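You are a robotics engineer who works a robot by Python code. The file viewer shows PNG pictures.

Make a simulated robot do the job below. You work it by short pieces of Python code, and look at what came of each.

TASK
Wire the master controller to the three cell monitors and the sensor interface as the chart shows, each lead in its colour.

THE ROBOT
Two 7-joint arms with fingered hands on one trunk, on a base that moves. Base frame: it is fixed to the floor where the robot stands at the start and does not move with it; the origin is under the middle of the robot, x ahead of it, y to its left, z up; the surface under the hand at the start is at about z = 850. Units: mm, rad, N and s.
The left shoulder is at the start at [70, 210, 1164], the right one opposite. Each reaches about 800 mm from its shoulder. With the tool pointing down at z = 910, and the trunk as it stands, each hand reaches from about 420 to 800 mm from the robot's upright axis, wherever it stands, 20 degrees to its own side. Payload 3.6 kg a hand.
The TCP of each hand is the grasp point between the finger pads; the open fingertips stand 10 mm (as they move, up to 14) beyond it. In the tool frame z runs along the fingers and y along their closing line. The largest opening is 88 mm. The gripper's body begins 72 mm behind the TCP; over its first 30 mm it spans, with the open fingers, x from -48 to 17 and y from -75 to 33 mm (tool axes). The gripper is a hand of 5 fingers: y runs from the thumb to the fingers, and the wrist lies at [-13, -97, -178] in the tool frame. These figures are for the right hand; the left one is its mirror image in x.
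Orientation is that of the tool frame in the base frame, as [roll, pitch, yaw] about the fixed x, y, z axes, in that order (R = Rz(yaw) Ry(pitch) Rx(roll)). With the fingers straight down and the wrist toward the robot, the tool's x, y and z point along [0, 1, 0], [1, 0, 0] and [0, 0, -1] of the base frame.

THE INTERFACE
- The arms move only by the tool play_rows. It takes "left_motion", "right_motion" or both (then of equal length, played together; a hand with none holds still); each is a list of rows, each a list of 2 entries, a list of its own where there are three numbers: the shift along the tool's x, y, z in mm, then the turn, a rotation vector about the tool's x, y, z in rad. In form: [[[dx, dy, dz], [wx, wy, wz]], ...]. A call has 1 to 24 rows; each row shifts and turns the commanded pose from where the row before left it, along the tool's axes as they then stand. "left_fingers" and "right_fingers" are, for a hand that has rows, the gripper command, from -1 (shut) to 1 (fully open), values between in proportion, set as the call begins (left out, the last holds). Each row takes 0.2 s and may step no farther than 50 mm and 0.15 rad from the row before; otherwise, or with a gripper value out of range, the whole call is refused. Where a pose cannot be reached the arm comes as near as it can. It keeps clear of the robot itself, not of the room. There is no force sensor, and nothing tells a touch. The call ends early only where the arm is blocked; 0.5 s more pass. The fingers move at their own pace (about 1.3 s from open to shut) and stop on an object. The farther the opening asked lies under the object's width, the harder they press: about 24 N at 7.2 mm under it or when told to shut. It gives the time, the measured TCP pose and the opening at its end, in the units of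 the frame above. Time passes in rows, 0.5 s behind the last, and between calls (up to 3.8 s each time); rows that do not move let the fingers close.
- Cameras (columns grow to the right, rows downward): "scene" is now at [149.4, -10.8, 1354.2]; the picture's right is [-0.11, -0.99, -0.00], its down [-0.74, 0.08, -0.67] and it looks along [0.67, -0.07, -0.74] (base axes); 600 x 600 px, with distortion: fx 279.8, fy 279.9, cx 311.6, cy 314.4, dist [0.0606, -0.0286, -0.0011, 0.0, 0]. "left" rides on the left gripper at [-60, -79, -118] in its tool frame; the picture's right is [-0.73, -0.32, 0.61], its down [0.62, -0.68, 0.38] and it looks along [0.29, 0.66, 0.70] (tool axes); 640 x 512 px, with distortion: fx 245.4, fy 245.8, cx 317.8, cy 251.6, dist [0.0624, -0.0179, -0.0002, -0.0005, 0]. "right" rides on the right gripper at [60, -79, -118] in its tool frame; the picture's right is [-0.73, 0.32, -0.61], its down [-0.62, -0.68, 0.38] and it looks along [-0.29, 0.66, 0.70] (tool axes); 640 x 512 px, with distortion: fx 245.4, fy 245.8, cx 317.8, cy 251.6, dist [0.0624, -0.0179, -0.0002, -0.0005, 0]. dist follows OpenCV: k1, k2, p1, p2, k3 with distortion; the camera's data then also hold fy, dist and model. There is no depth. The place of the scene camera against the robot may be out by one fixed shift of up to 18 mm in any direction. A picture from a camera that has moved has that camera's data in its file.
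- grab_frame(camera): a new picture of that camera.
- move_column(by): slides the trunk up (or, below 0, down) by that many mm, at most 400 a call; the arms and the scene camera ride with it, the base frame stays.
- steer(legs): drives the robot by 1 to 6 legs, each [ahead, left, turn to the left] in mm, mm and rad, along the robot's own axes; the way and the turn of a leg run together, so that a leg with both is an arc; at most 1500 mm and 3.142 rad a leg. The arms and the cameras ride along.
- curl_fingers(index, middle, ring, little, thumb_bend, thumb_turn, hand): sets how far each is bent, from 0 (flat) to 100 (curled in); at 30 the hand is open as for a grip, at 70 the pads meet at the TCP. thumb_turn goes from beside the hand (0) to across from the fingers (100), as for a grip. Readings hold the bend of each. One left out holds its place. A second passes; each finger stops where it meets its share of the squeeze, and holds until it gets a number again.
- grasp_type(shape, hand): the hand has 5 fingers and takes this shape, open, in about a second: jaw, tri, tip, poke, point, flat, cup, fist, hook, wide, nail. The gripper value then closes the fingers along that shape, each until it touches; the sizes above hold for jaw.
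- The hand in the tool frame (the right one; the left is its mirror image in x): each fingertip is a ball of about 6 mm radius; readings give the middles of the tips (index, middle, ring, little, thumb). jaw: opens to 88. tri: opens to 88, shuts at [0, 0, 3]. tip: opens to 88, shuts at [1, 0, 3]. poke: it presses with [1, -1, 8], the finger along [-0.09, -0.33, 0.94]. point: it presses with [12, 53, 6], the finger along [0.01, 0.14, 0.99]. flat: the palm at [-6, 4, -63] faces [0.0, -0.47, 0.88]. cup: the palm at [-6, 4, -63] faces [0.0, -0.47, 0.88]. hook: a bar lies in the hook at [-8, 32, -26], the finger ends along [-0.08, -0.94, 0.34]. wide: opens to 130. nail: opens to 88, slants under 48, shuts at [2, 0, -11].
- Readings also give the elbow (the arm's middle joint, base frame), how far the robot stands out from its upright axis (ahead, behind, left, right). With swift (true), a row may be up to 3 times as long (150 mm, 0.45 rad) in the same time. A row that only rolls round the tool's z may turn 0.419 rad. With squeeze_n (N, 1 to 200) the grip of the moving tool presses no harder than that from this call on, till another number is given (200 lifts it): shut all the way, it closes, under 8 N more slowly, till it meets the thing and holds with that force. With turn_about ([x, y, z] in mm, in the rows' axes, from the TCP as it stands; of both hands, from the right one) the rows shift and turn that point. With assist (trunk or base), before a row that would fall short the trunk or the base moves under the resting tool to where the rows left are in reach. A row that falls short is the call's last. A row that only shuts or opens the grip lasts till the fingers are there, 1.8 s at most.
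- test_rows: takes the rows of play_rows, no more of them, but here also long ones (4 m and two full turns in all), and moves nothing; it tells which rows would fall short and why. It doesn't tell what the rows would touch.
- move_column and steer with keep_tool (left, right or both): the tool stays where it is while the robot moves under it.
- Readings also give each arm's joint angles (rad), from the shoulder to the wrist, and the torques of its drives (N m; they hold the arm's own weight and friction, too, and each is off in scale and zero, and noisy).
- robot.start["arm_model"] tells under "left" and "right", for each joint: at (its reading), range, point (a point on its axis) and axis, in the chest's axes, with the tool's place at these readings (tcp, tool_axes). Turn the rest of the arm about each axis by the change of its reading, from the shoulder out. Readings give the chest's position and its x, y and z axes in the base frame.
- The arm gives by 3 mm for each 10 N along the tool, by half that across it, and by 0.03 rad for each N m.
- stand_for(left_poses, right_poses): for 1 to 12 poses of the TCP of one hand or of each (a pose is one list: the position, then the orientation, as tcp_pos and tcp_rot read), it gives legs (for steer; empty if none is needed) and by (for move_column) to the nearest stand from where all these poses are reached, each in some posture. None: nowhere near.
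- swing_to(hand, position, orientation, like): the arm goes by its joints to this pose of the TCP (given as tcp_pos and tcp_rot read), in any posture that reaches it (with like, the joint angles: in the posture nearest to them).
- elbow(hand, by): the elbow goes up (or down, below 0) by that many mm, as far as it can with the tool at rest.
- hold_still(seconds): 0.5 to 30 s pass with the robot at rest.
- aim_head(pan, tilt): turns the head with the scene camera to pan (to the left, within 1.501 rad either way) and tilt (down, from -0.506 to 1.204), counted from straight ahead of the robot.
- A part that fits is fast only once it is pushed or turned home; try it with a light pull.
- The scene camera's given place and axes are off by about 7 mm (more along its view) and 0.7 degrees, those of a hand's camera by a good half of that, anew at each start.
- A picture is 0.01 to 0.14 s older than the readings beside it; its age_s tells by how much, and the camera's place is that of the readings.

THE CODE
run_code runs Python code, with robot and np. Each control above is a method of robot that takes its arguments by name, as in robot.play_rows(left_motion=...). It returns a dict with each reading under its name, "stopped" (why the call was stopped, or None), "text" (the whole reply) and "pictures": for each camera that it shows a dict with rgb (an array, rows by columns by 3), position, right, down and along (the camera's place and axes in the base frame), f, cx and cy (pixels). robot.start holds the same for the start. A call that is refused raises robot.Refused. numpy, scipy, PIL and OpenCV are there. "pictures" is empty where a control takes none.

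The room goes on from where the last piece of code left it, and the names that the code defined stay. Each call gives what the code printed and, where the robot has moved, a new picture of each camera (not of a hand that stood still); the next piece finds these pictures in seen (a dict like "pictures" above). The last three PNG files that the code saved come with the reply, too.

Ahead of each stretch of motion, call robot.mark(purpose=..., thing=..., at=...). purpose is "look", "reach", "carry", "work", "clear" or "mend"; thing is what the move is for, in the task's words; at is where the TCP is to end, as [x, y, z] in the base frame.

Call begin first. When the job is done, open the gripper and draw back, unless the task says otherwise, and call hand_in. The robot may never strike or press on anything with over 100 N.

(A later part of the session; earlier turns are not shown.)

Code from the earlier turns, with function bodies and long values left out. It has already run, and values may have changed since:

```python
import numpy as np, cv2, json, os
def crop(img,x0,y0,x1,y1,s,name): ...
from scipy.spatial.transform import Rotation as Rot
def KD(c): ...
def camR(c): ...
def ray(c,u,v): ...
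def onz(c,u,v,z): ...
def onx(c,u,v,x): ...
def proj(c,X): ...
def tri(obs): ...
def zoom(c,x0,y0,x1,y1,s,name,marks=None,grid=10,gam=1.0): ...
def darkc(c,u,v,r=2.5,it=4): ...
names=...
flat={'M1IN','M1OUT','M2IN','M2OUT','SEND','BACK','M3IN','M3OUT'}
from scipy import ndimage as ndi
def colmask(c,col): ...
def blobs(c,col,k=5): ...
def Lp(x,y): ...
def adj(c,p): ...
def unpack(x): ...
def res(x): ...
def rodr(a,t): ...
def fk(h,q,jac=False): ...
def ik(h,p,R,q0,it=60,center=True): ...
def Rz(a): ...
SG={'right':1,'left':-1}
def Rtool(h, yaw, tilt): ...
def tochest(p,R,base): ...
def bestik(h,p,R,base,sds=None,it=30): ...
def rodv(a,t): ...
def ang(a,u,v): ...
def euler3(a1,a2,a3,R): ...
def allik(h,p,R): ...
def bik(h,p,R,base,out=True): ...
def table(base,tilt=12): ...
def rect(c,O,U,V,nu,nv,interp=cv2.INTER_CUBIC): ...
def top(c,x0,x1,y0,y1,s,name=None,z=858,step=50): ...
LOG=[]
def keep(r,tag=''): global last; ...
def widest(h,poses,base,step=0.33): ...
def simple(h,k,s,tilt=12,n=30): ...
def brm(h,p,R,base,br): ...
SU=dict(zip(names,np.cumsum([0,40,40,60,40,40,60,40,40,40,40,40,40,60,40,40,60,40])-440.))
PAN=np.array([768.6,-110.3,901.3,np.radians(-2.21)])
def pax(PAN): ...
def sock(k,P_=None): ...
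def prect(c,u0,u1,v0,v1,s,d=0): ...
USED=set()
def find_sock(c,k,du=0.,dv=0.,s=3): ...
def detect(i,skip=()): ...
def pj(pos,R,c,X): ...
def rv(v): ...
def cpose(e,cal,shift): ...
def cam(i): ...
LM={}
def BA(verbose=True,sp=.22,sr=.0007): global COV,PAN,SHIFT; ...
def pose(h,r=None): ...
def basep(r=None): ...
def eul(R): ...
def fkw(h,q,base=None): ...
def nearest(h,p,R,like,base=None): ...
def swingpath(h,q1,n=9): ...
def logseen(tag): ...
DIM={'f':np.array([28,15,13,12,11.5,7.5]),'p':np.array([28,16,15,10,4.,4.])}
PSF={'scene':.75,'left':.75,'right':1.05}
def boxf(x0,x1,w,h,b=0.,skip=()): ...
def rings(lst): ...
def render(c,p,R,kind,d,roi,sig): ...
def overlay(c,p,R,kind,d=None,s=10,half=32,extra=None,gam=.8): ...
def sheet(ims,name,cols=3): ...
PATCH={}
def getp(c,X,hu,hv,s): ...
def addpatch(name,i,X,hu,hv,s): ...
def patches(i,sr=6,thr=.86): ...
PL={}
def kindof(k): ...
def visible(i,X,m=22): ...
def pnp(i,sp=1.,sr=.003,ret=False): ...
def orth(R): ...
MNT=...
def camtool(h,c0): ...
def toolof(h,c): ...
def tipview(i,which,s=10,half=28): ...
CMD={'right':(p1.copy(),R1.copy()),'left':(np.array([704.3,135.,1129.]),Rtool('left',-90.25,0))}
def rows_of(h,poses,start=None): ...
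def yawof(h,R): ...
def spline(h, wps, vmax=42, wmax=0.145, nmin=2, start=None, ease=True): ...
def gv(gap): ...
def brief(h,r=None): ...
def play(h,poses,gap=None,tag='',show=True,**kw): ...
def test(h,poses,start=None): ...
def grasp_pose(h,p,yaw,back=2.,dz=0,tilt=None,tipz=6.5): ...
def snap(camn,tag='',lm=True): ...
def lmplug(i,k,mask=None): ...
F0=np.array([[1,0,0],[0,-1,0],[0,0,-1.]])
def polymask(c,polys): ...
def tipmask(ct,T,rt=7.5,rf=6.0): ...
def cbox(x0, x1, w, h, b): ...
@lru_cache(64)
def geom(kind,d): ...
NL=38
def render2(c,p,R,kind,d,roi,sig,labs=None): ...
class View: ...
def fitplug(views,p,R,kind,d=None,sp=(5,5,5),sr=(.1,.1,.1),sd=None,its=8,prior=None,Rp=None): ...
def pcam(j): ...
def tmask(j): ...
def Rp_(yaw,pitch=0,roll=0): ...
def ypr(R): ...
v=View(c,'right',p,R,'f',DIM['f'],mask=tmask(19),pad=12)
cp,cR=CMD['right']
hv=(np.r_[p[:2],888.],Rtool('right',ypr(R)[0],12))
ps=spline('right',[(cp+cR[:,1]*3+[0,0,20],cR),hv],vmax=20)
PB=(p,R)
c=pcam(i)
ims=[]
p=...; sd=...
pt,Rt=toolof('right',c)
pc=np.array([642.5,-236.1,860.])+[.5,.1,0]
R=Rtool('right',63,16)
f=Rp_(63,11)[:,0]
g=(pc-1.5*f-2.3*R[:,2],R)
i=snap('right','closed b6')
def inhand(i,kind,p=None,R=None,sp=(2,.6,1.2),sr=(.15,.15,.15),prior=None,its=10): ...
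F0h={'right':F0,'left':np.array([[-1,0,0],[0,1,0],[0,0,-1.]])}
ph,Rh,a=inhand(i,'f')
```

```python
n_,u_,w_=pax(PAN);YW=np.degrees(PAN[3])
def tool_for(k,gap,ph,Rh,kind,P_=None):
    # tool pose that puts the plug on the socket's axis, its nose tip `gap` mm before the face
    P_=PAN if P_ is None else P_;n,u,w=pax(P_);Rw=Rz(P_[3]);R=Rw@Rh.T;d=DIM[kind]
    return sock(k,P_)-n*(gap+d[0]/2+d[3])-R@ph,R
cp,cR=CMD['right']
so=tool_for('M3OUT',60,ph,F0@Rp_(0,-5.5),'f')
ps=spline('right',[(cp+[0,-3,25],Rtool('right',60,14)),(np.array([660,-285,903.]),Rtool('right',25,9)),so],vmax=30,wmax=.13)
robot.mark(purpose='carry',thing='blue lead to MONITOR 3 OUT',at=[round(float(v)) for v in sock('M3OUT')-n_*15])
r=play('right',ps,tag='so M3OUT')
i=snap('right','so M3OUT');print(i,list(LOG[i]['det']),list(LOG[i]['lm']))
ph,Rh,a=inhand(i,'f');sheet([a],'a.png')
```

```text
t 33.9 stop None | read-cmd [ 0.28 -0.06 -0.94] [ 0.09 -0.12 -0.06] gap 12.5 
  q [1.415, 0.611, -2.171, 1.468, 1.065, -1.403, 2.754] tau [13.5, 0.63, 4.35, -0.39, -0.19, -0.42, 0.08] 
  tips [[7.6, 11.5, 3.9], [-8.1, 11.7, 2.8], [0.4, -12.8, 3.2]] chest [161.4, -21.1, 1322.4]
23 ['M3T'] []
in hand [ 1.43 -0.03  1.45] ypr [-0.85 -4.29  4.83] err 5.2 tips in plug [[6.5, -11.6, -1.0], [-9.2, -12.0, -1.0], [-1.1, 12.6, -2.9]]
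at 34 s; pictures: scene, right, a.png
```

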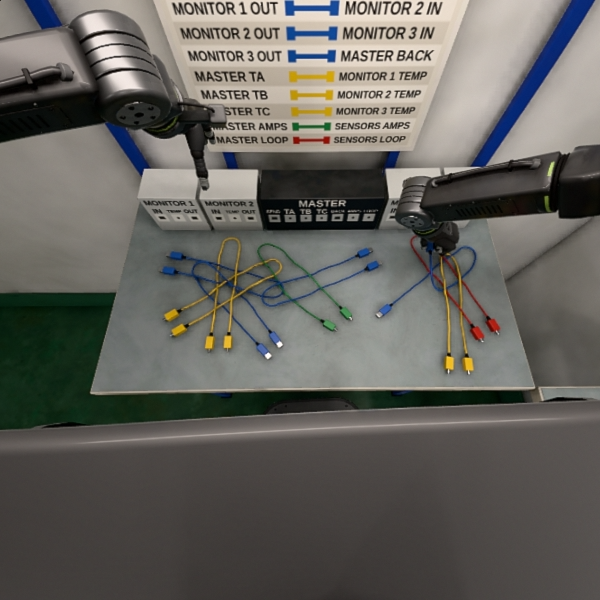

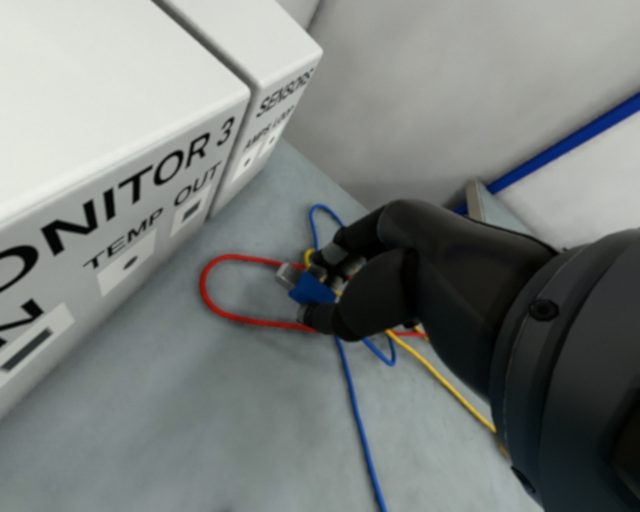

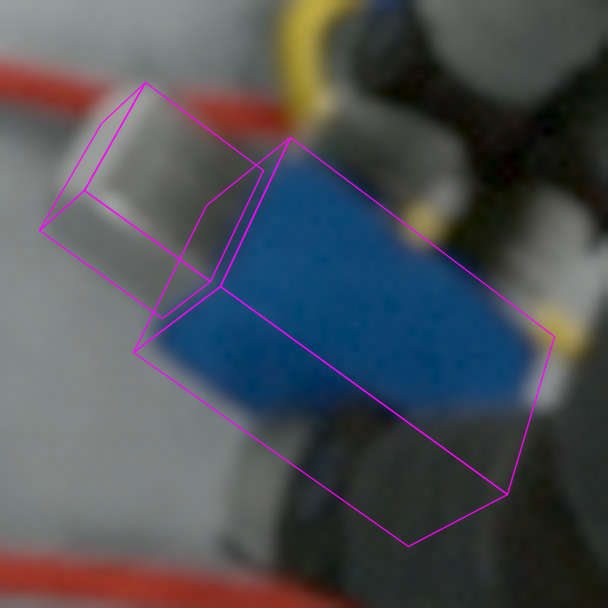

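```python
import types
src_prep=View.prep
def prep(s,p,R,d,band=4,k=8.):
    M=render2(s.c,p,R,s.kind,d,s.roi,s.sig);s.M=M;fg=M[...,:37].sum(2)
    near=ndi.distance_transform_edt(M[...,:36].sum(2)<.5)<=band;s.sel=np.flatnonzero((near*s.mask).ravel()>0);s.I=s.I0[s.sel]
    s.bgb=np.c_[s.poly0,cv2.GaussianBlur(fg,(0,0),2.5).ravel(),cv2.GaussianBlur(fg,(0,0),6).ravel()][s.sel]
    A=s.basis(p,R,d,M);n=A.shape[1];w=np.ones(len(A));T=[]
    area=M.reshape(-1,NL)[s.sel].sum(0)
    def tie(i,js,wt):
        t=np.zeros(n);t[i]=wt;a=np.array([min(area[j],12)+.5 for j in js]);t[js]-=wt*a/a.sum();T.append(t)
    l=6
    for a in range(3):
        o=[k_ for k_ in range(3) if k_!=a]
        for s1,s2 in ((0,0),(0,1),(1,1),(1,0)):
            tie(l,[2*o[0]+s1,2*o[1]+s2],12)
            if s.kind=='f': tie(18+l,[18+2*o[0]+s1,18+2*o[1]+s2],1.0)
            l+=1
    for j in range(6): tie(j,[k_ for k_ in range(6) if k_!=j],1.5 if area[j]<25 else .3)
    for j in range(18,24 if s.kind=='f' else 28): tie(j,[k_ for k_ in range(18,24 if s.kind=='f' else 28) if k_!=j],.3)
    T=np.array(T);s.Reg=T.T@T+1e-3*np.eye(n);s.Reg[n-4:,n-4:]+=2.*np.eye(4);s.Reg[n-6:n-4,n-6:n-4]+=.02*np.eye(2)
    for _ in range(3):
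        s.co=np.linalg.solve(A.T@(A*w[:,None])+s.Reg,A.T@(s.I*w[:,None]));e=np.linalg.norm(s.I-A@s.co,axis=1);w=1/(1+(e/k)**2)
    s.w=w;s.A=A;s.err=float(np.sqrt((e**2*w).sum()/w.sum()));s.res=s.I-A@s.co
View.prep=prep
DIM['f'][6]=1.2;DIM['p'][6]=1.2
ims=[]
for k,vs in (('b6',(1,10,12,13)),('b1',(19,21,22,7,2)),('b7',(2,10)),('g1',(1,10,12,14)),('g2',(1,10,12,14)),('y4',(2,0,3))):
    kind=kindof(k);p=LM[k].copy();R=PL[k][1]
    V=[View(pcam(j),LOG[j]['cam'],p,R,kind,DIM[kind],mask=tmask(j) if k=='b6' and j>11 else None) for j in vs]
    p,R,d,sd=fitplug(V,p,R,kind,sp=(3,3,3),sr=(.001,.001,.1),sd=[2]*6+[.001],its=9)
    print(k,p,round(np.degrees(eul(R)[2]),1),d,[round(v.err,1) for v in V]);ims+=[overlay(v.c,p,R,kind,d,s=4,half=40) for v in V[1:3]]
sheet(ims,'a.png',4)
```

```text
b6 [ 494.34 -232.31  858.4 ] 126.9 [27.42 16.3  11.51 10.89 11.98  6.5   1.2 ] [3.4, 3.8, 4.4, 5.4]
b1 [ 688.43 -175.54  856.99] -68.1 [27.86 15.57 11.54 11.44 11.73  7.12  1.2 ] [3.5, 4.8, 4.6, 4.4, 4.8]
b7 [470.32  55.28 857.11] -145.6 [27.42 15.25 12.39 11.43 12.03  4.78  1.2 ] [4.3, 5.7]
g1 [ 523.53 -115.01  857.51] -143.7 [28.54 15.38 11.5   7.59  4.35  2.91  1.2 ] [3.2, 4.0, 4.4, 4.2]
g2 [495.23 -72.7  857.32] -126.8 [28.59 15.13 11.82  7.02  4.81  1.89  1.2 ] [3.7, 3.9, 4.2, 4.2]
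y4 [466.9  201.78 859.88] 176.9 [27.46 15.87  9.1   8.32  2.38  2.98  1.2 ] [4.9, 6.1, 6.3]
at 34 s; pictures: a.png
```

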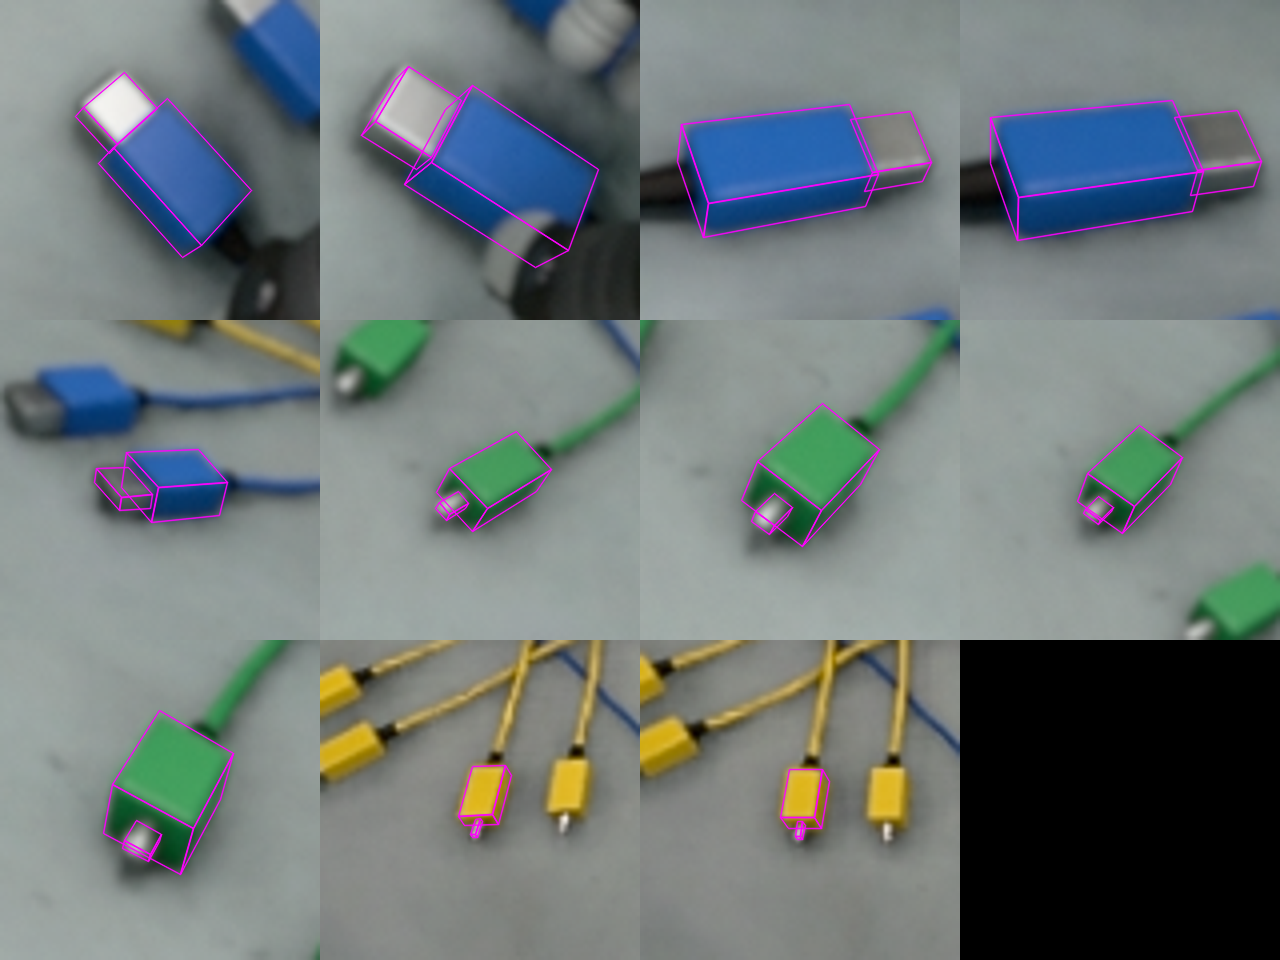

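```python
DIM['f']=np.array([27.8,15.7,11.7,11.5,11.9,7,1.2]);DIM['p']=np.array([28,15.5,11.7,9,3.8,2,1.2])
ims=[]
for j in (12,13):
    pt,Rt=toolof('right',pcam(j));p=Rt.T@(np.r_[LM['b6'][:2],857.1]-pt);R=Rt.T@Rp_(126.9);print('truth',p,ypr(F0.T@R))
    ims.append(inhand(j,'f',p,R)[2])
c=pcam(21);v=View(c,'right',*PB,'f',DIM['f'],mask=tmask(21),pad=12);v2=View(pcam(19),'right',*PB,'f',DIM['f'],mask=tmask(19),pad=12)
for V in ([v],[v,v2]):
    p,R,_,sd=fitplug(V,PB[0],Rp_(62,14),'f',sp=(3,3,1.5),sr=(.3,.2,.2),its=12);print(p,ypr(R))
pt,Rt=toolof('right',pcam(22));print('table pose in tool at 22',Rt.T@(p-pt),ypr(F0.T@Rt.T@R))
for j in (22,23):
    ph,Rh,a=inhand(j,'f');ims.append(a)
sheet(ims,'a.png',2)
```

```text
truth [ 1.12 -0.06 22.25] [ 0.12 -7.08 -0.08]
in hand [ 1.54 -0.65 20.78] ypr [ 1.68 -5.34 -3.19] err 4.6 tips in plug [[3.8, -21.6, 16.9], [-10.8, -21.3, 15.4], [-3.5, 18.3, 20.3]]
truth [ 2.36 -1.2   8.26] [ 0.16 -7.01  0.29]
in hand [ 3.16 -2.1   6.05] ypr [ 1.33 -6.06 -1.11] err 5.5 tips in plug [[2.8, -23.2, 3.4], [-10.4, -22.9, 1.3], [-2.7, 18.8, 2.9]]
[ 643.04 -236.39  860.57] [63.45  9.41  1.31]
[ 642.72 -235.67  861.51] [62.77 10.08 -3.32]
table pose in tool at 22 [ 1.52 -0.39  1.89] [-0.17 -5.97 -3.27]
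in hand [ 1.99 -0.5  -0.06] ypr [-0.97 -5.29  6.46] err 4.7 tips in plug [[5.5, -13.8, -1.2], [-8.2, -14.1, -2.4], [-1.8, 11.6, -4.2]]
in hand [ 1.84 -0.52  0.52] ypr [-0.47 -4.06  5.17] err 5.3 tips in plug [[6.1, -12.2, -1.9], [-9.7, -12.5, -1.9], [-1.3, 12.0, -3.9]]
at 34 s; pictures: a.png
```

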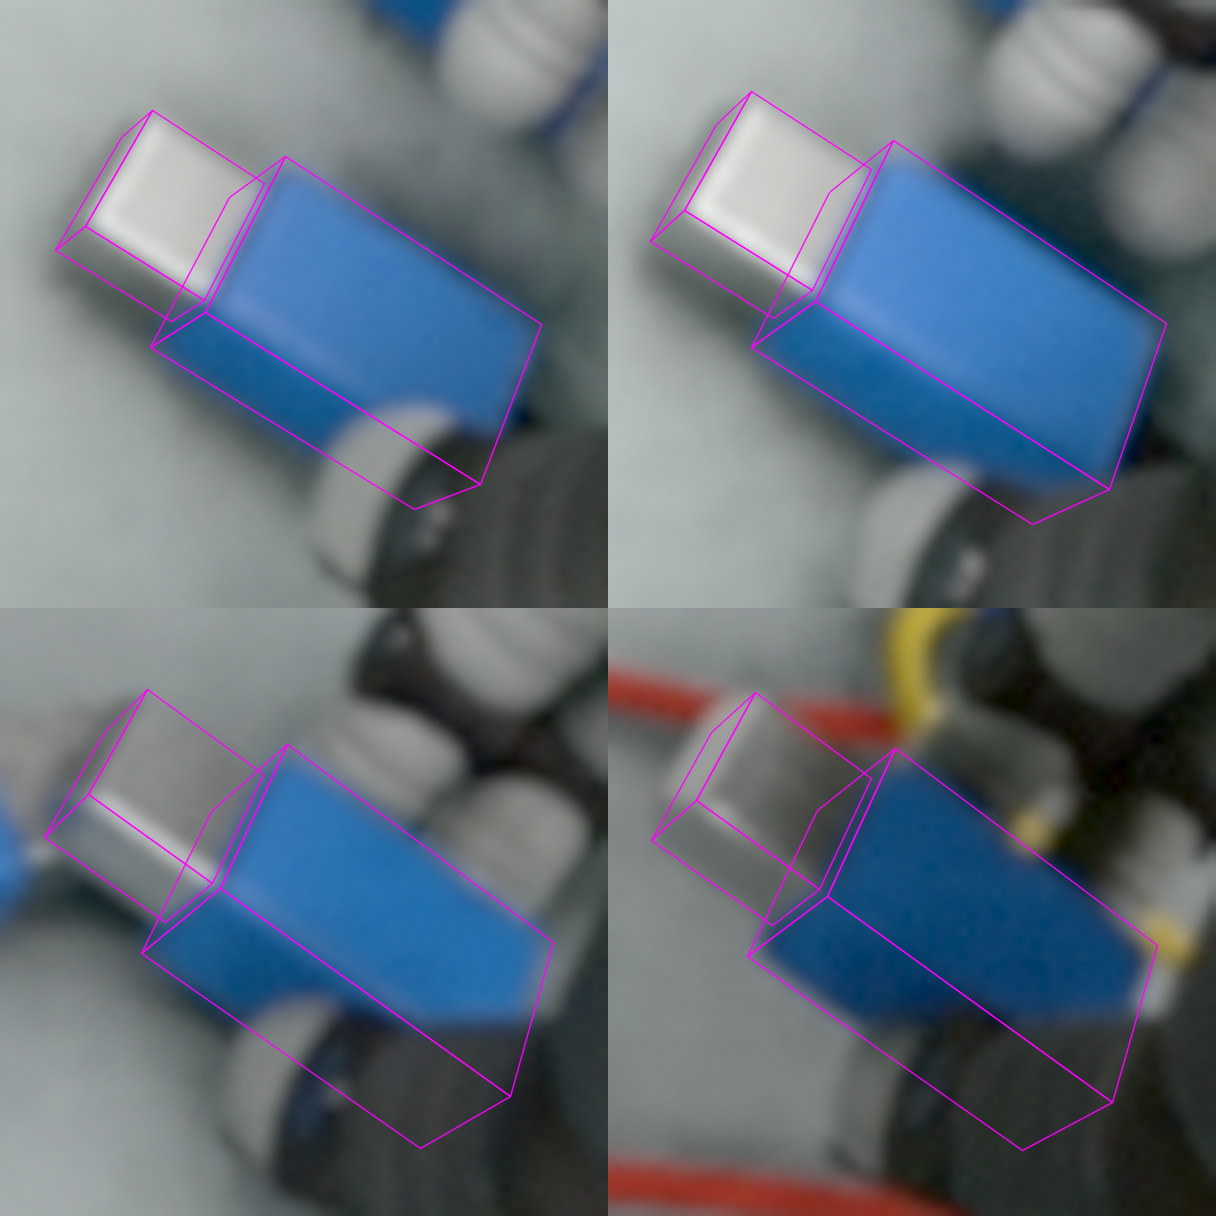

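```python
BA(sp=.5,sr=.0012)
def srect(c,k,s=12,hw=18):
    n,u,w=pax(PAN);a=rect(c,sock(k)-u*hw+w*hw,u/s,-w/s,2*hw*s+1,2*hw*s+1)
    for t in range(-15,16,5): cv2.line(a,((hw+t)*s,0),((hw+t)*s,8),(255,0,255),1);cv2.line(a,(0,(hw+t)*s),(8,(hw+t)*s),(255,0,255),1)
    return a
ims=[]
for j,k in ((19,'M3IN'),(19,'LOOP'),(22,'BACK'),(22,'AMPS'),(15,'M3OUT'),(23,'M3OUT')):
    a=srect(pcam(j),k);ims.append(a);g=a.astype(float).mean(2);m=216
    for prof in (g[m-6:m+6,:].mean(0),g[:,m-6:m+6].mean(1)):
        lo=prof[m-10:m+10].mean();hi=np.r_[prof[m-130:m-115],prof[m+115:m+130]].mean();d_=np.flatnonzero(prof[m-120:m+120]<(lo+hi)/2)
        print(j,k,round((d_[0]-120)/12,2),round((d_[-1]-120)/12,2),end=' | ')
    print()
sheet(ims,'a.png')
```

```text
PAN [ 767.8  -110.4   900.68] -2.312 sd [0.45 0.41 1.34] shift [ 7.24  4.95 -0.56]
  scene [-1.52 -0.57 -0.83 -4.82  2.37 -5.57] sd [4.35 2.67 3.03 1.93 1.47 1.96]
  left [ 1.86  0.57  4.15  0.35 -2.46  4.78] sd [1.   0.95 1.1  1.87 1.52 1.54]
  right [-0.55  0.05 -6.94  0.22  2.44  1.3 ] sd [0.72 0.72 0.99 1.11 0.98 1.33]
  rms s3:0.10/0.2 s6:0.09/0.1 r7:0.62/1.7 l8:0.16/1.1 r10:0.62/1.8 r12:0.32/1.1 r13:0.99/2.0 r14:0.62/1.1 r15:1.04/1.2 s16:0.08/0.2 r19:0.86/0.9 r21:1.16/1.6 r22:0.83/2.8 r23:2.93/2.9
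19 M3IN -6.42 6.5 | 19 M3IN -4.5 4.58 | 
19 LOOP -3.25 3.25 | 19 LOOP -3.08 3.08 | 
22 BACK -6.42 6.42 | 22 BACK -4.42 4.42 | 
22 AMPS -3.08 3.17 | 22 AMPS -3.0 3.0 | 
15 M3OUT -6.42 6.42 | 15 M3OUT -4.33 4.33 | 
23 M3OUT -6.42 6.5 | 23 M3OUT -4.33 4.17 |
at 34 s; pictures: a.png
```

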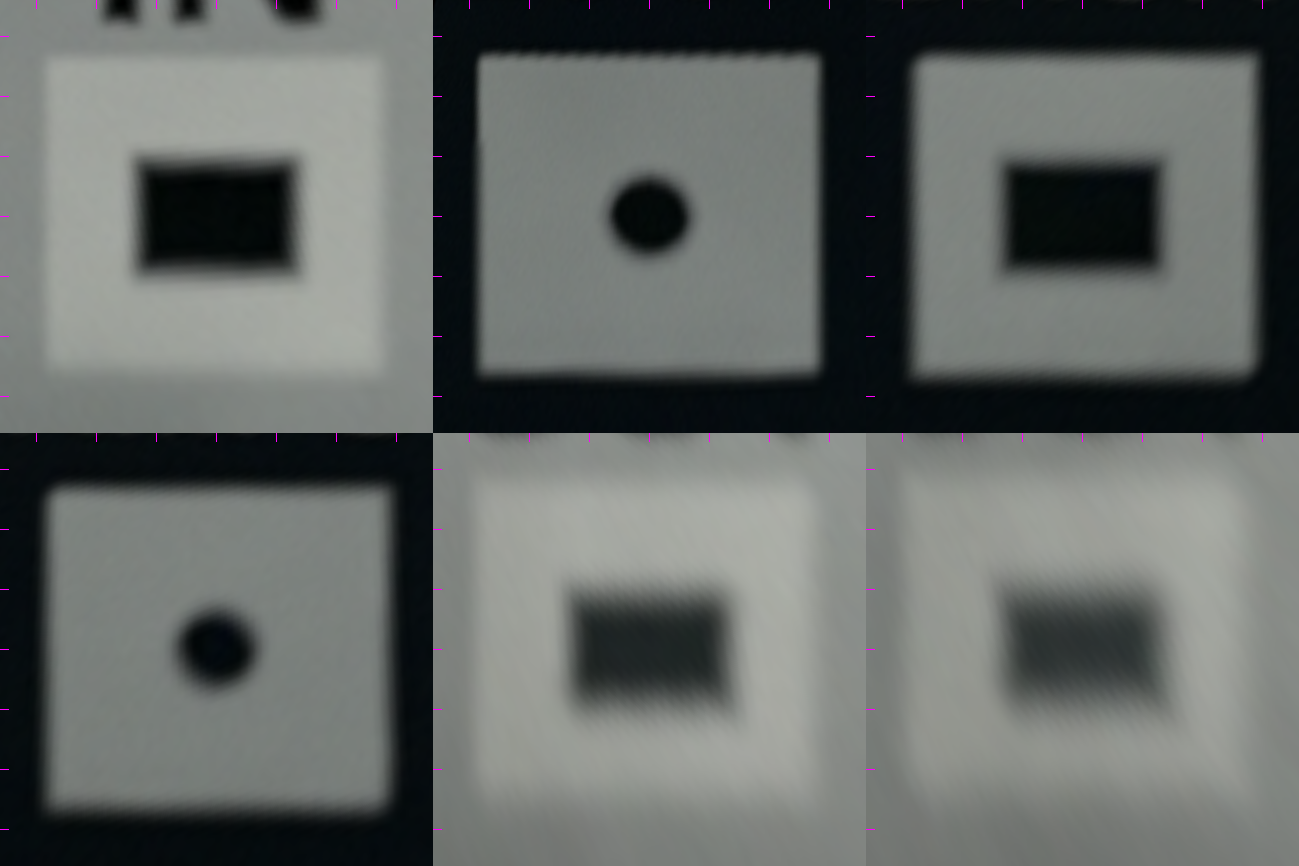

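```python
def fuse(i,free=True):
    e=LOG[i];h=e['cam']
    if h=='scene': return
    c0=e.setdefault('c0',e['c']);t,Rm=MNT[h];R1_=camR(c0)@Rm.T;p2,R2_=pose(h,e['r']);ps=[None,p2];Rs=[R1_,R2_];wp=[1,1];wr=[1,1]
    if free and 'cmd' in e: ps.append(e['cmd'][h][0]);Rs.append(e['cmd'][h][1]);wp.append(1);wr.append(.15)
    R=Rot.from_matrix(Rs).mean(wr).as_matrix();ps[0]=np.array(c0['position'])-R@t;p=np.average(ps,0,wp)
    d=dict(c0);d['position']=p+R@t;d['right'],d['down'],d['along']=(R@Rm).T;e['c']=d;e.pop('R0',None)
for j in range(len(LOG)): fuse(j,free=j not in(13,17,20))
PT={}  # name -> (template, hu, hv, s, quality)
def synth(k,s=6):
    U,V=np.meshgrid(np.linspace(-11.5,11.5,23*s*3+1),np.linspace(-11,11,22*s*3+1))
    m=((abs(U)<6.45)&(abs(V)<4.45)) if k in flat else (U*U+V*V<3.15**2)
    return cv2.resize((1-m).astype(np.float32),(23*s+1,22*s+1),interpolation=cv2.INTER_AREA),11.5,11.,s
SYN={k:synth(k) for k in names}
def quality(c,X):
    n,u,w=pax(PAN);q=proj(c,[X,X+u,X+w]);return np.linalg.svd(q[1:]-q[0],compute_uv=False)[1]
def match(c,name,X,T,hu,hv,s,sr=6,ss=3):
    n,u,w=pax(PAN);H,W=c['rgb'].shape[:2];d=X-c['position'];dist=np.linalg.norm(d)
    if d@n/dist<.11 or d@c['along']/dist<.48: return None
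    q=proj(c,[X+a*u*hu+b*w*hv for a in(-1,1) for b in(-1,1)]);x0,y0=np.floor(q.min(0)).astype(int)-1;x1,y1=np.ceil(q.max(0)).astype(int)+2
    x0,y0,x1,y1=max(x0,sr+2),max(y0,sr+2),min(x1,W-sr-2),min(y1,H-sr-2);uv=proj(c,X)[0]
    if not(x0+1<uv[0]<x1-1 and y0+1<uv[1]<y1-1): return None
    xs=(np.arange((x1-x0)*ss)+.5)/ss-.5+x0;ys=(np.arange((y1-y0)*ss)+.5)/ss-.5+y0;K,D=KD(c)
    g=np.stack(np.meshgrid(xs,ys),-1).reshape(-1,1,2);un=cv2.undistortPointsIter(g,K,D,None,None,(3,12,1e-7))[:,0];dr=np.c_[un,np.ones(len(un))]@camR(c).T
    tt=(d@n)/(dr@n);Y=dr*tt[:,None]-d;mu=((Y@u+hu)*s).reshape(len(ys),len(xs)).astype(np.float32);mv=((hv-Y@w)*s).reshape(len(ys),len(xs)).astype(np.float32)
    a=cv2.remap(T,mu,mv,cv2.INTER_LINEAR,borderMode=cv2.BORDER_REPLICATE);ins=((mu>=0)&(mu<=T.shape[1]-1)&(mv>=0)&(mv<=T.shape[0]-1)&(tt.reshape(mu.shape)>0)).astype(np.float32)
    sz=(x1-x0,y1-y0);a=cv2.GaussianBlur(cv2.resize(a,sz,interpolation=cv2.INTER_AREA),(0,0),PSF[name]*.9);m=(cv2.resize(ins,sz,interpolation=cv2.INTER_AREA)>.9)
    if m.sum()<22 or a[m].std()<.04*max(T.max()-T.min(),1e-6): return None
    G=c['rgb'].astype(np.float32).mean(2);am=a[m]-a[m].mean();am/=np.linalg.norm(am);yy,xx=np.nonzero(m);yy=yy+y0;xx=xx+x0
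    def ncc(b): b=b-b.mean(-1,keepdims=True);return (b@am)/(np.linalg.norm(b,axis=-1)+1e-6)
    dy,dx=np.mgrid[-sr:sr+1,-sr:sr+1];sc=ncc(G[yy[None,None]+dy[...,None],xx[None,None]+dx[...,None]]);j=np.unravel_index((sc-.002*np.hypot(dx,dy)).argmax(),sc.shape)
    if sc[j]<.8: return None
    t=np.array([dx[j],dy[j]],float);smp=lambda t: ndi.map_coordinates(G[y0-sr-2:y1+sr+2,x0-sr-2:x1+sr+2],[yy+t[1]-(y0-sr-2),xx+t[0]-(x0-sr-2)],order=3,mode='nearest')
    gy,gx=np.gradient(a);A=np.c_[a[m],np.ones(m.sum()),(xx-xx.mean())/10,(yy-yy.mean())/10,gx[m],gy[m]]
    for it in range(6):
        b=smp(t);co=np.linalg.lstsq(A,b,rcond=None)[0];e=-co[4:]/co[0];t+=np.clip(e,-.7,.7)
        if np.abs(e).max()<.01: break
    res=b-A@co;r2=np.sqrt(max(0,1-res.var()/b.var()));cov=np.linalg.inv(A.T@A)[4:,4:]*res.var()*6/co[0]**2
    return uv+t,r2,np.sqrt(np.linalg.eigvalsh(cov).max()),t
def detect(i,sr=6,verbose=False):
    e=LOG[i];c=cam(i);f={}
    for k in names:
        if k in USED: continue
        m=match(c,e['cam'],sock(k),*SYN[k],sr=sr)
        if m and m[1]>.93 and m[2]<.45: f[k]=m
    for k,(T,hu,hv,s,q) in PT.items():
        m=match(c,e['cam'],LM[k],T,hu,hv,s,sr=sr)
        if m and m[1]>.93 and m[2]<.45: f[k]=m
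    if len(f)>3:
        med=np.median([m[3] for m in f.values()],0);f={k:m for k,m in f.items() if np.linalg.norm(m[3]-med)<3.5}
    e['det']={k:m[0] for k,m in f.items() if k in names};e['lm']={k:v for k,v in e.get('lm',{}).items() if k not in PT and (k[0]=='c' or k in PL)};e['lm'].update({k:m[0] for k,m in f.items() if k in PT})
    if verbose: print(i,' '.join('%s(%.1f,%.1f)'%(k,*m[3]) for k,m in f.items()))
for k in [k for k in PATCH if k[0]!='c']: PATCH.pop(k);LM.pop(k)
SPOTS={}
for k in names: SPOTS['L'+k]=(SU[k],22.5,17,7.5)
for nm,k,dus in (('m1','M1T',(-40,-14,14,40)),('m2','M2T',(-40,-14,14,40)),('mm','TC',(-40,-14,14,40)),('m3','M3T',(-40,-14,14,40)),('ss','SAMPS',(-4,20,44))):
    for j,du in enumerate(dus): SPOTS['T%s%d'%(nm,j)]=(SU[k]+du,49,14,11)
def newtemplates(i,skip=()):
    c=pcam(i);n,u,w=pax(PAN);ch=[]
    for k,(uu,vv,hu,hv) in SPOTS.items():
        X=PAN[:3]+u*uu+w*vv;d=X-c['position']
        if k in skip or d@n/np.linalg.norm(d)<.3 or d@c['along']/np.linalg.norm(d)<.5: continue
        q=quality(c,X)/PSF[LOG[i]['cam']]
        if k in PT and q<PT[k][4]*1.3: continue
        a=getp(c,X,hu,hv,4)
        if (a.sum(2)==0).any(): continue
        if k in PT:
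            m=match(c,LOG[i]['cam'],LM[k],*PT[k][:4],sr=3)
            if not m or m[1]<.8: continue
        PT[k]=(a.astype(np.float32).mean(2),hu,hv,4,q);LM[k]=X;ch.append(k)
        for e in LOG: e.get('lm',{}).pop(k,None)
    return ch
BA(False,sp=.45,sr=.001)
for j in (3,2,1,12,14,19,21,22): print(j,newtemplates(j))
ACT=[0,1,2,3,6,7,8,10,12,13,14,15,19,21,22,23]
for j in ACT: detect(j,verbose=j in(15,23))
BA(sp=.45,sr=.001)
sheet([cv2.cvtColor(np.clip(PT[k][0],0,255).astype(np.uint8),cv2.COLOR_GRAY2RGB) for k in SPOTS if k in PT],'a.png',9)
print({k:round(float((LM[k]-PAN[:3])@pax(PAN)[0]),1) for k in PT})
```

```text
3 ['LM1IN', 'LM1T', 'LM1OUT', 'LM2IN', 'LM2T', 'LM2OUT', 'LSEND', 'LTB', 'LBACK', 'LAMPS', 'LLOOP', 'LM3IN', 'LM3T', 'LM3OUT', 'LSAMPS', 'LSLOOP', 'Tm10', 'Tm11', 'Tm12', 'Tm13', 'Tm20', 'Tm21', 'Tm22', 'Tm23', 'Tm30', 'Tm31', 'Tm32', 'Tm33', 'Tss0', 'Tss1', 'Tss2']
2 ['Tmm0', 'Tmm1', 'Tmm2', 'Tmm3']
1 ['LTA', 'LTC']
12 ['LTA', 'LTC', 'LLOOP', 'Tm30', 'Tm31']
14 ['LM3IN']
19 ['LM3T', 'LM3OUT', 'Tm31', 'Tm32', 'Tm33']
21 ['LBACK', 'LAMPS', 'LLOOP', 'Tm30']
22 ['LSAMPS', 'Tss0', 'Tss1']
15 M3T(0.7,0.7) M3OUT(0.6,0.4) SAMPS(0.5,0.2) SLOOP(0.4,0.1) LM3OUT(0.7,-0.2) LSAMPS(0.5,-0.2) LSLOOP(0.3,-0.0) Tm31(0.7,0.1) Tm32(0.9,-0.0) Tm33(0.9,-0.1) Tss0(0.5,-0.2) Tss1(0.5,-0.2) Tss2(0.3,0.1)
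23 M3IN(1.8,-0.0) M3T(0.8,0.5) M3OUT(0.6,0.2) SAMPS(0.4,-0.0) SLOOP(0.4,-0.0) LM3T(0.5,-0.1) LM3OUT(0.5,-0.3) LSAMPS(0.3,-0.4) LSLOOP(0.0,-0.1) Tm31(0.6,0.2) Tm32(0.6,-0.0) Tm33(0.6,-0.2) Tss0(0.4,-0.2) Tss1(0.3,-0.2) Tss2(0.0,-0.0)
PAN [ 768.01 -110.49  899.75] -2.378 sd [0.41 0.38 1.28] shift [ 7.56  5.3  -1.09]
  scene [-1.65 -0.49 -0.53 -5.03  2.8  -4.69] sd [4.35 2.5  2.88 1.74 1.29 1.76]
  left [ 1.84  1.3   5.47  1.63 -2.73  5.87] sd [0.95 0.89 1.04 1.71 1.38 1.4 ]
  right [-0.98  0.37 -6.17 -0.51  2.7   1.96] sd [0.67 0.68 0.94 0.98 0.87 1.22]
  rms s3:0.13/0.2 s6:0.11/0.1 r7:0.49/1.4 l8:0.31/1.4 r10:0.20/0.8 r12:0.14/0.5 r13:0.23/0.9 r14:0.13/0.5 r15:0.58/1.1 s16:0.09/0.2 r19:0.86/1.1 r21:0.26/0.8 r22:0.58/1.1 r23:0.61/2.1
{'LM1IN': 0.0, 'LM1T': 0.3, 'LM1OUT': 0.3, 'LM2IN': 0.3, 'LM2T': 0.0, 'LM2OUT': 0.4, 'LSEND': 0.8, 'LTB': 0.3, 'LBACK': 0.4, 'LAMPS': 0.5, 'LLOOP': 0.5, 'LM3IN': 0.4, 'LM3T': 0.3, 'LM3OUT': 0.3, 'LSAMPS': 0.3, 'LSLOOP': 0.2, 'Tm10': 0.5, 'Tm11': 0.9, 'Tm12': 0.7, 'Tm13': 0.5, 'Tm20': 0.4, 'Tm21': 0.4, 'Tm22': 0.4, 'Tm23': 0.3, 'Tm30': 0.3, 'Tm31': 0.4, 'Tm32': 0.3, 'Tm33': 0.3, 'Tss0': 0.3, 'Tss1': 0.2, 'Tss2': 0.2, 'Tmm0': 0.3, 'Tmm1': 0.4, 'Tmm2': 0.3, 'Tmm3': 0.3, 'LTA': 0.2, 'LTC': 0.3}
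at 34 s; pictures: a.png
```

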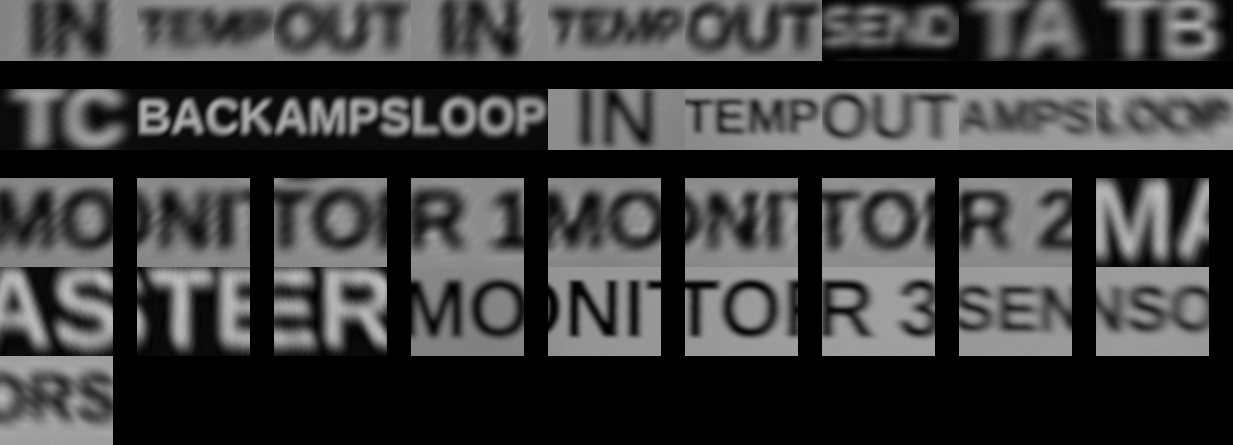

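```python
def pcam(j): return pnp(j,.5,.0012,True)[0]
def tool_at(j):
    h=LOG[j]['cam'];return toolof(h,pcam(j))
def offs(j):
    h=LOG[j]['cam'];p,R=tool_at(j);cp,cR=LOG[j]['cmd'][h];return p-cp,R@cR.T
def force(h,r,r0):
    q=np.array(r[h+'_joint angles']);_,_,_,J=fk(h,q,True);dt=np.array(r[h+'_joint torques'])-np.array(r0[h+'_joint torques'])
    W=1/np.array([.5,.5,.35,.3,.07,.07,.05]);F=np.linalg.lstsq(J[:3].T/1000*W[:,None],dt*W,rcond=None)[0];return F   # force of the hand on the thing
dp,dR=offs(23);print('offset',dp,Rot.from_matrix(dR).as_rotvec()*57.3,pnp(23,.5,.0012))
Rh=F0@Rp_(-1,-5.5,3.5);ph=np.array([26.7,.8,3.95])-Rh[:,0]*25.4
def cmd_for(k,gap,ph,Rh,kind,dp,dR,du=0,dv=0):
    p,R=tool_for(k,gap,ph,Rh,kind);n,u,w=pax(PAN);return p-dp+u*du+w*dv,dR.T@R
a1=cmd_for('M3OUT',20,ph,Rh,'f',dp,dR);a2=cmd_for('M3OUT',2.5,ph,Rh,'f',dp,dR);a3=cmd_for('M3OUT',-4,ph,Rh,'f',dp,dR)
print(CMD['right'][0],a2[0],np.degrees(eul(a2[1])))
rr=test('right',[a1,a2,cmd_for('M3OUT',-13,ph,Rh,'f',dp,dR)])
if 'every row is in reach' in rr['text']:
    r0=play('right',spline('right',[a1,a2],vmax=16),tag='mouth');i0=snap('right','mouth')
    robot.mark(purpose='work',thing='blue plug into MONITOR 3 OUT',at=[round(float(v)) for v in sock('M3OUT')-n_*15])
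    r1=play('right',spline('right',[a3],vmax=3,nmin=3),tag='in4');i1=snap('right','in4');print('F',force('right',r1,r0))
    sheet([zoom(LOG[j]['c'],230,220,380,370,5,None,gam=.6) for j in (i0,i1)],'a.png')
```

```text
offset [-0.21  0.24 -0.27] [ 0.19 -0.05 -0.05] (array([ 0.25,  0.16,  0.13,  2.59, -0.2 , -0.16]), np.float64(0.09), 15)
[ 671.62 -327.24  900.04] [ 729.67 -328.9   901.36] [176.2   -5.38  -0.97]
every row is in reach
right fingertips at the last pose, as now bent (base frame): [[752.0, -342.0, 900.0], [737.0, -341.0, 898.0], [719.0, -321.0, 954.0], [709.0, -321.0, 957.0], [746.0, -318.0, 898.0]]
t 35.4 stop None | read-cmd [0.33 0.4  0.74] [-0.02 -0.06 -0.01] gap 12.5 
  q [1.407, 0.433, -2.208, 1.138, 1.157, -1.363, 2.585] tau [14.96, 0.67, 4.06, -0.8, -0.37, -0.37, 0.12] 
  tips [[7.6, 11.5, 3.9], [-8.1, 11.7, 2.8], [0.4, -12.8, 3.2]] chest [162.4, -20.6, 1321.0]
t 36.6 stop None | read-cmd [-2.57  0.67  0.04] [-0.13  0.11 -0.13] gap 12.5 
  q [1.396, 0.419, -2.201, 1.098, 1.162, -1.36, 2.56] tau [17.52, -0.28, 4.99, -2.21, -0.96, 0.29, 0.18] 
  tips [[7.6, 11.5, 3.9], [-8.1, 11.7, 2.8], [-0.7, -12.2, 2.6]] chest [160.6, -20.3, 1321.0]
F [4.63 0.73 0.35]
at 37 s; pictures: scene, right, a.png
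```

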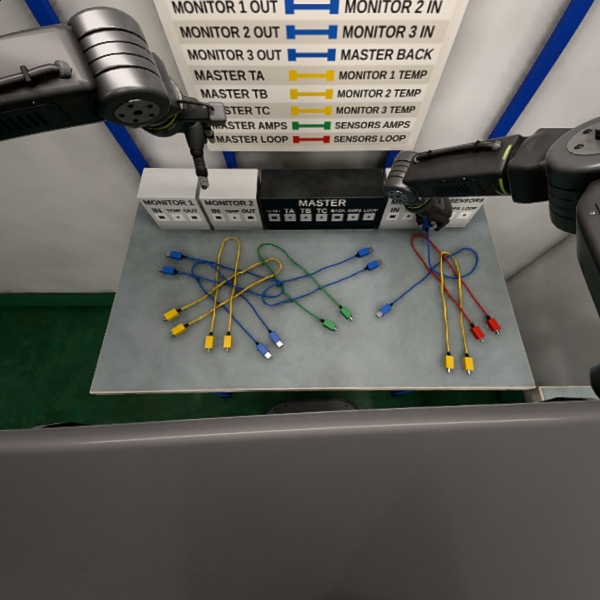

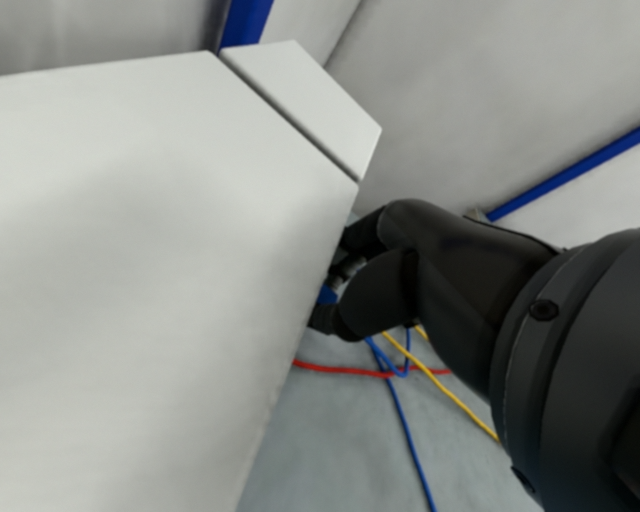

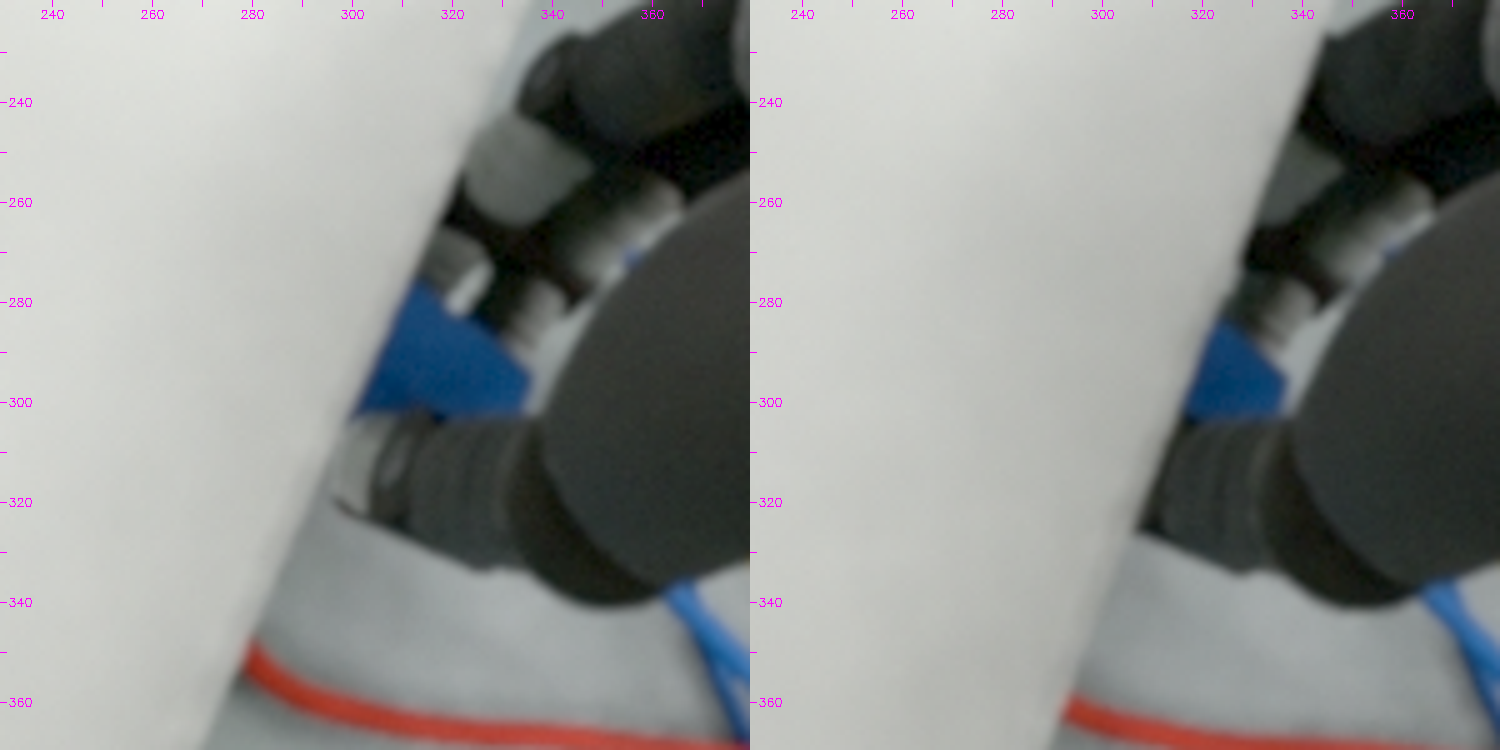

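```python
def handcaps(h,p,R,ps=None,gap=30):
    s=SG[h];T=lambda v:p+R@(np.array(v,float)*[s,1,1]);y=gap/2+6
    C_=[(T([0,-y,3]),T([-3,-y-14,-35]),8),(T([-3,-y-14,-35]),T([-5,-42,-85]),17),(T([0,y,3]),T([2,y+14,-30]),14),(T([2,y+14,-30]),T([0,18,-80]),17),
        (T([-30,22,-35]),T([-28,15,-80]),19),(T([-14,-10,-90]),T([-13,-60,-135]),36),(T([-13,-60,-135]),T([-13,-97,-178]),44),(T([64,-83,-124]),T([64,-86,-135]),24)]
    if ps is not None: C_.append((ps[5],ps[3],48))
    return C_
def segd(a,b,c,d):
    t=np.linspace(0,1,9)[:,None];P_=a+(b-a)*t;e=d-c;s=np.clip((P_-c)@e/(e@e+1e-9),0,1);return np.linalg.norm(P_-(c+s[:,None]*e),axis=1).min()
def raycl(a,b,C_):
    e=b-a;m=1e9
    for c,d,r_ in C_:
        P_=c+(d-c)*np.linspace(0,1,7)[:,None];s=np.clip((P_-a)@e/(e@e),0,1);m=min(m,np.linalg.norm(P_-(a+s[:,None]*e),axis=1).min()-r_)
    return m
def roomcl(C_):
    n,u,w=pax(PAN);m=1e9
    for c,d,r_ in C_:
        P_=c+(d-c)*np.linspace(0,1,5)[:,None];dx=(PAN[:3]-P_)@n;dz=P_[:,2]-966
        m=min(m,(P_[:,2]-851).min()-r_,(np.where((dx<0)&(dz<0),np.maximum(dx,dz),np.hypot(np.maximum(dx,0),np.maximum(dz,0)))).min()-r_,(dx+108).min()-r_)
    return m
pr,Rr=CMD['right'];_,_,psr=fkw('right',np.array(last['right_joint angles']));CR=handcaps('right',pr,Rr,psr,13)
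tgt=sock('M3OUT')-n_*4;rayd=tgt-(pr+Rr@MNT['right'][0]);rayd/=np.linalg.norm(rayd)
rng=np.random.default_rng(0);cands=[];cL=camtool('left',LOG[8]['c']);bs=basep()
for _ in range(14000):
    cp_=np.array([rng.uniform(560,740),rng.uniform(-200,100),rng.uniform(900,1120)]);d=tgt-cp_;dist=np.linalg.norm(d);d/=dist
    if d@n_<.2 or raycl(cp_,tgt-d*3,CR)<1: continue
    R=Rtool('left',rng.uniform(-200,-70),rng.uniform(-30,70))@rv([rng.uniform(-.7,.7),0,0]);p=cp_-R@cL['position']
    Xt=R.T@(tgt-p)
    if (Xt-cL['position'])@cL['along']<.55*dist: continue
    uv=proj(cL,Xt)[0]
    if not(40<uv[0]<600 and 40<uv[1]<472): continue
    CL=handcaps('left',p,R,None,30)
    if roomcl(CL)<15 or raycl(cp_+d*30,tgt,CL[:-1])<8: continue
    sens=np.linalg.norm(proj(cL,Xt+R.T@rayd)[0]-uv);cands.append((sens,p,R,cp_,uv))
cands.sort(key=lambda c:-c[0]);print(len(cands));good=[]
for sens,p,R,cp_,uv in cands[:400]:
    r_=allik('left',*tochest(p,R,bs))
    if r_ is None: continue
    Q,E,mg,_=r_;ok=(mg.min(1)>.12)&(E[:,1]>200)&(Q[:,1]<1.5)&(Q[:,2]<0)
    if not ok.any(): continue
    q=Q[ok][np.abs(Q[ok]-last['left_joint angles']).sum(1).argmin()];CL=handcaps('left',p,R,fkw('left',q)[2],30)
    cl_=min(segd(a,b,c,d)-r1-r2 for a,b,r1 in CL for c,d,r2 in CR)
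    if cl_>30:
        good.append((p,R,q));print(round(sens,2),'tcp',p,'cam',cp_,'uv',uv,'yaw',round(yawof('left',R)),'z',R[:,2],'q',q,'clear',round(cl_))
        if len(good)>9: break
```

```text
575
1.04 tcp [541.96 -33.22 925.39] cam [ 578.76   29.5  1054.85] uv [77.89 83.4 ] yaw -163 z [-0.75  0.01 -0.66] q [ 1.06  0.31 -1.65  1.13  2.18 -1.19 -0.58] clear 153
0.95 tcp [587.06 -24.88 909.96] cam [ 598.66   22.31 1050.27] uv [134.16  59.4 ] yaw -158 z [-0.63  0.07 -0.77] q [ 1.04  0.28 -1.53  1.07  1.9  -1.19 -0.49] clear 147
0.94 tcp [602.63 -37.33 918.49] cam [ 594.47   -3.95 1062.94] uv [ 91.53 106.93] yaw -170 z [-0.42  0.27 -0.86] q [ 1.15  0.19 -1.63  1.09  1.78 -1.19 -0.55] clear 110
0.91 tcp [663.78  26.31 910.56] cam [ 634.96   54.33 1053.5 ] uv [ 52.1  104.89] yaw -186 z [-0.13  0.43 -0.89] q [ 1.25  0.19 -1.78  0.98  1.77 -1.19 -0.93] clear 146
0.9 tcp [735.72  -6.22 991.78] cam [ 599.11    6.26 1048.62] uv [597.19 117.21] yaw -119 z [ 0.44 -0.3  -0.84] q [ 1.13  0.6  -1.74  1.7  -0.3  -0.63  1.74] clear 149
0.89 tcp [ 825.92  -77.95 1059.27] cam [ 691.21  -18.   1076.77] uv [589.34  98.24] yaw -143 z [ 0.61 -0.28 -0.74] q [ 1.27  0.34 -1.68  1.25 -0.32 -0.14  1.29] clear 100
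0.88 tcp [581.78  52.28 964.86] cam [ 619.05   85.8  1104.62] uv [66.85 50.14] yaw -165 z [-0.69  0.25 -0.68] q [ 1.42  0.31 -2.1   1.1   2.48 -1.28 -0.77] clear 187
0.88 tcp [ 698.46   48.34 1010.42] cam [ 560.02   45.42 1064.01] uv [599.68  58.6 ] yaw -116 z [ 0.48 -0.16 -0.86] q [ 1.14  0.78 -1.75  1.96 -0.22 -0.82  1.54] clear 191
0.88 tcp [575.03 -71.38 886.6 ] cam [601.78  21.84 999.04] uv [154.83 116.63] yaw -169 z [-0.74 -0.23 -0.63] q [ 0.96  0.11 -1.65  0.66  2.48 -1.21 -0.94] clear 147
0.87 tcp [631.87 -63.4  908.44] cam [ 626.12  -36.95 1054.43] uv [466.93  40.57] yaw -88 z [-0.52 -0.49 -0.7 ] q [ 1.15  0.39 -1.77  1.37  1.54 -0.6   0.95] clear 129
at 37 s; pictures: none, as the robot has not moved
```

```python
pL,RL,qL=good[4];pL=pL+[24,-20,8]
CL=handcaps('left',pL,RL,None,30);print('room',roomcl(CL),'uv',proj(cL,RL.T@(tgt-pL)),'sight',raycl(pL+RL@cL['position'],tgt,CR))
ps=spline('left',[(pL,RL)],vmax=36)
rr=test('left',ps)
if 'every row is in reach' in rr['text'] and roomcl(CL)>10:
    robot.mark(purpose='look',thing='blue plug at MONITOR 3 OUT',at=[round(float(v)) for v in pL])
    r=play('left',ps,gap=30,tag='observe')
    _snap0=snap
    def snap(camn,tag='',lm=True,free=True):
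        i=_snap0(camn,tag,False);fuse(i,free)
        if lm: detect(i);patches(i)
        return i
    il=snap('left','observe');print(list(LOG[il]['det']),list(LOG[il]['lm']))
    uv=proj(cam(il),tgt)[0];zoom(LOG[il]['c'],uv[0]-60,uv[1]-50,uv[0]+60,uv[1]+60,9,'a.png',gam=.7)
```

```text
room 25.28101927669674 uv [[626.96 125.5 ]] sight 2.3164977506897095
every row is in reach
left fingertips at the last pose, as now bent (base frame): [[794.0, -50.0, 1024.0], [802.0, -39.0, 1023.0], [807.0, -25.0, 1024.0], [805.0, -9.0, 1036.0], [721.0, -7.0, 972.0]]
t 39.6 stop None | read-cmd [-1.02 -1.58  1.02] [0.17 0.12 0.06] gap 29.1 
  q [1.154, 0.524, -1.714, 1.611, -0.213, -0.614, 1.672] tau [13.5, 1.47, 4.62, 2.39, -0.26, -0.12, 0.05] 
  tips [[-4.9, 20.5, 3.1], [9.2, 20.9, 2.3], [0.3, -21.4, 2.6]] chest [161.1, -20.7, 1321.1]
['SEND', 'TA', 'TB', 'TC', 'BACK', 'AMPS', 'LOOP', 'M3IN', 'M3T'] ['LBACK', 'LAMPS', 'LLOOP', 'LM3IN', 'Tm30', 'Tm31', 'Tm32', 'Tmm0', 'Tmm1', 'Tmm2', 'Tmm3', 'c03', 'c04', 'c13', 'c14', 'c23', 'c24', 'c33', 'c34', 'c43', 'c44', 'c52', 'c53']
at 40 s; pictures: scene, left, a.png
```

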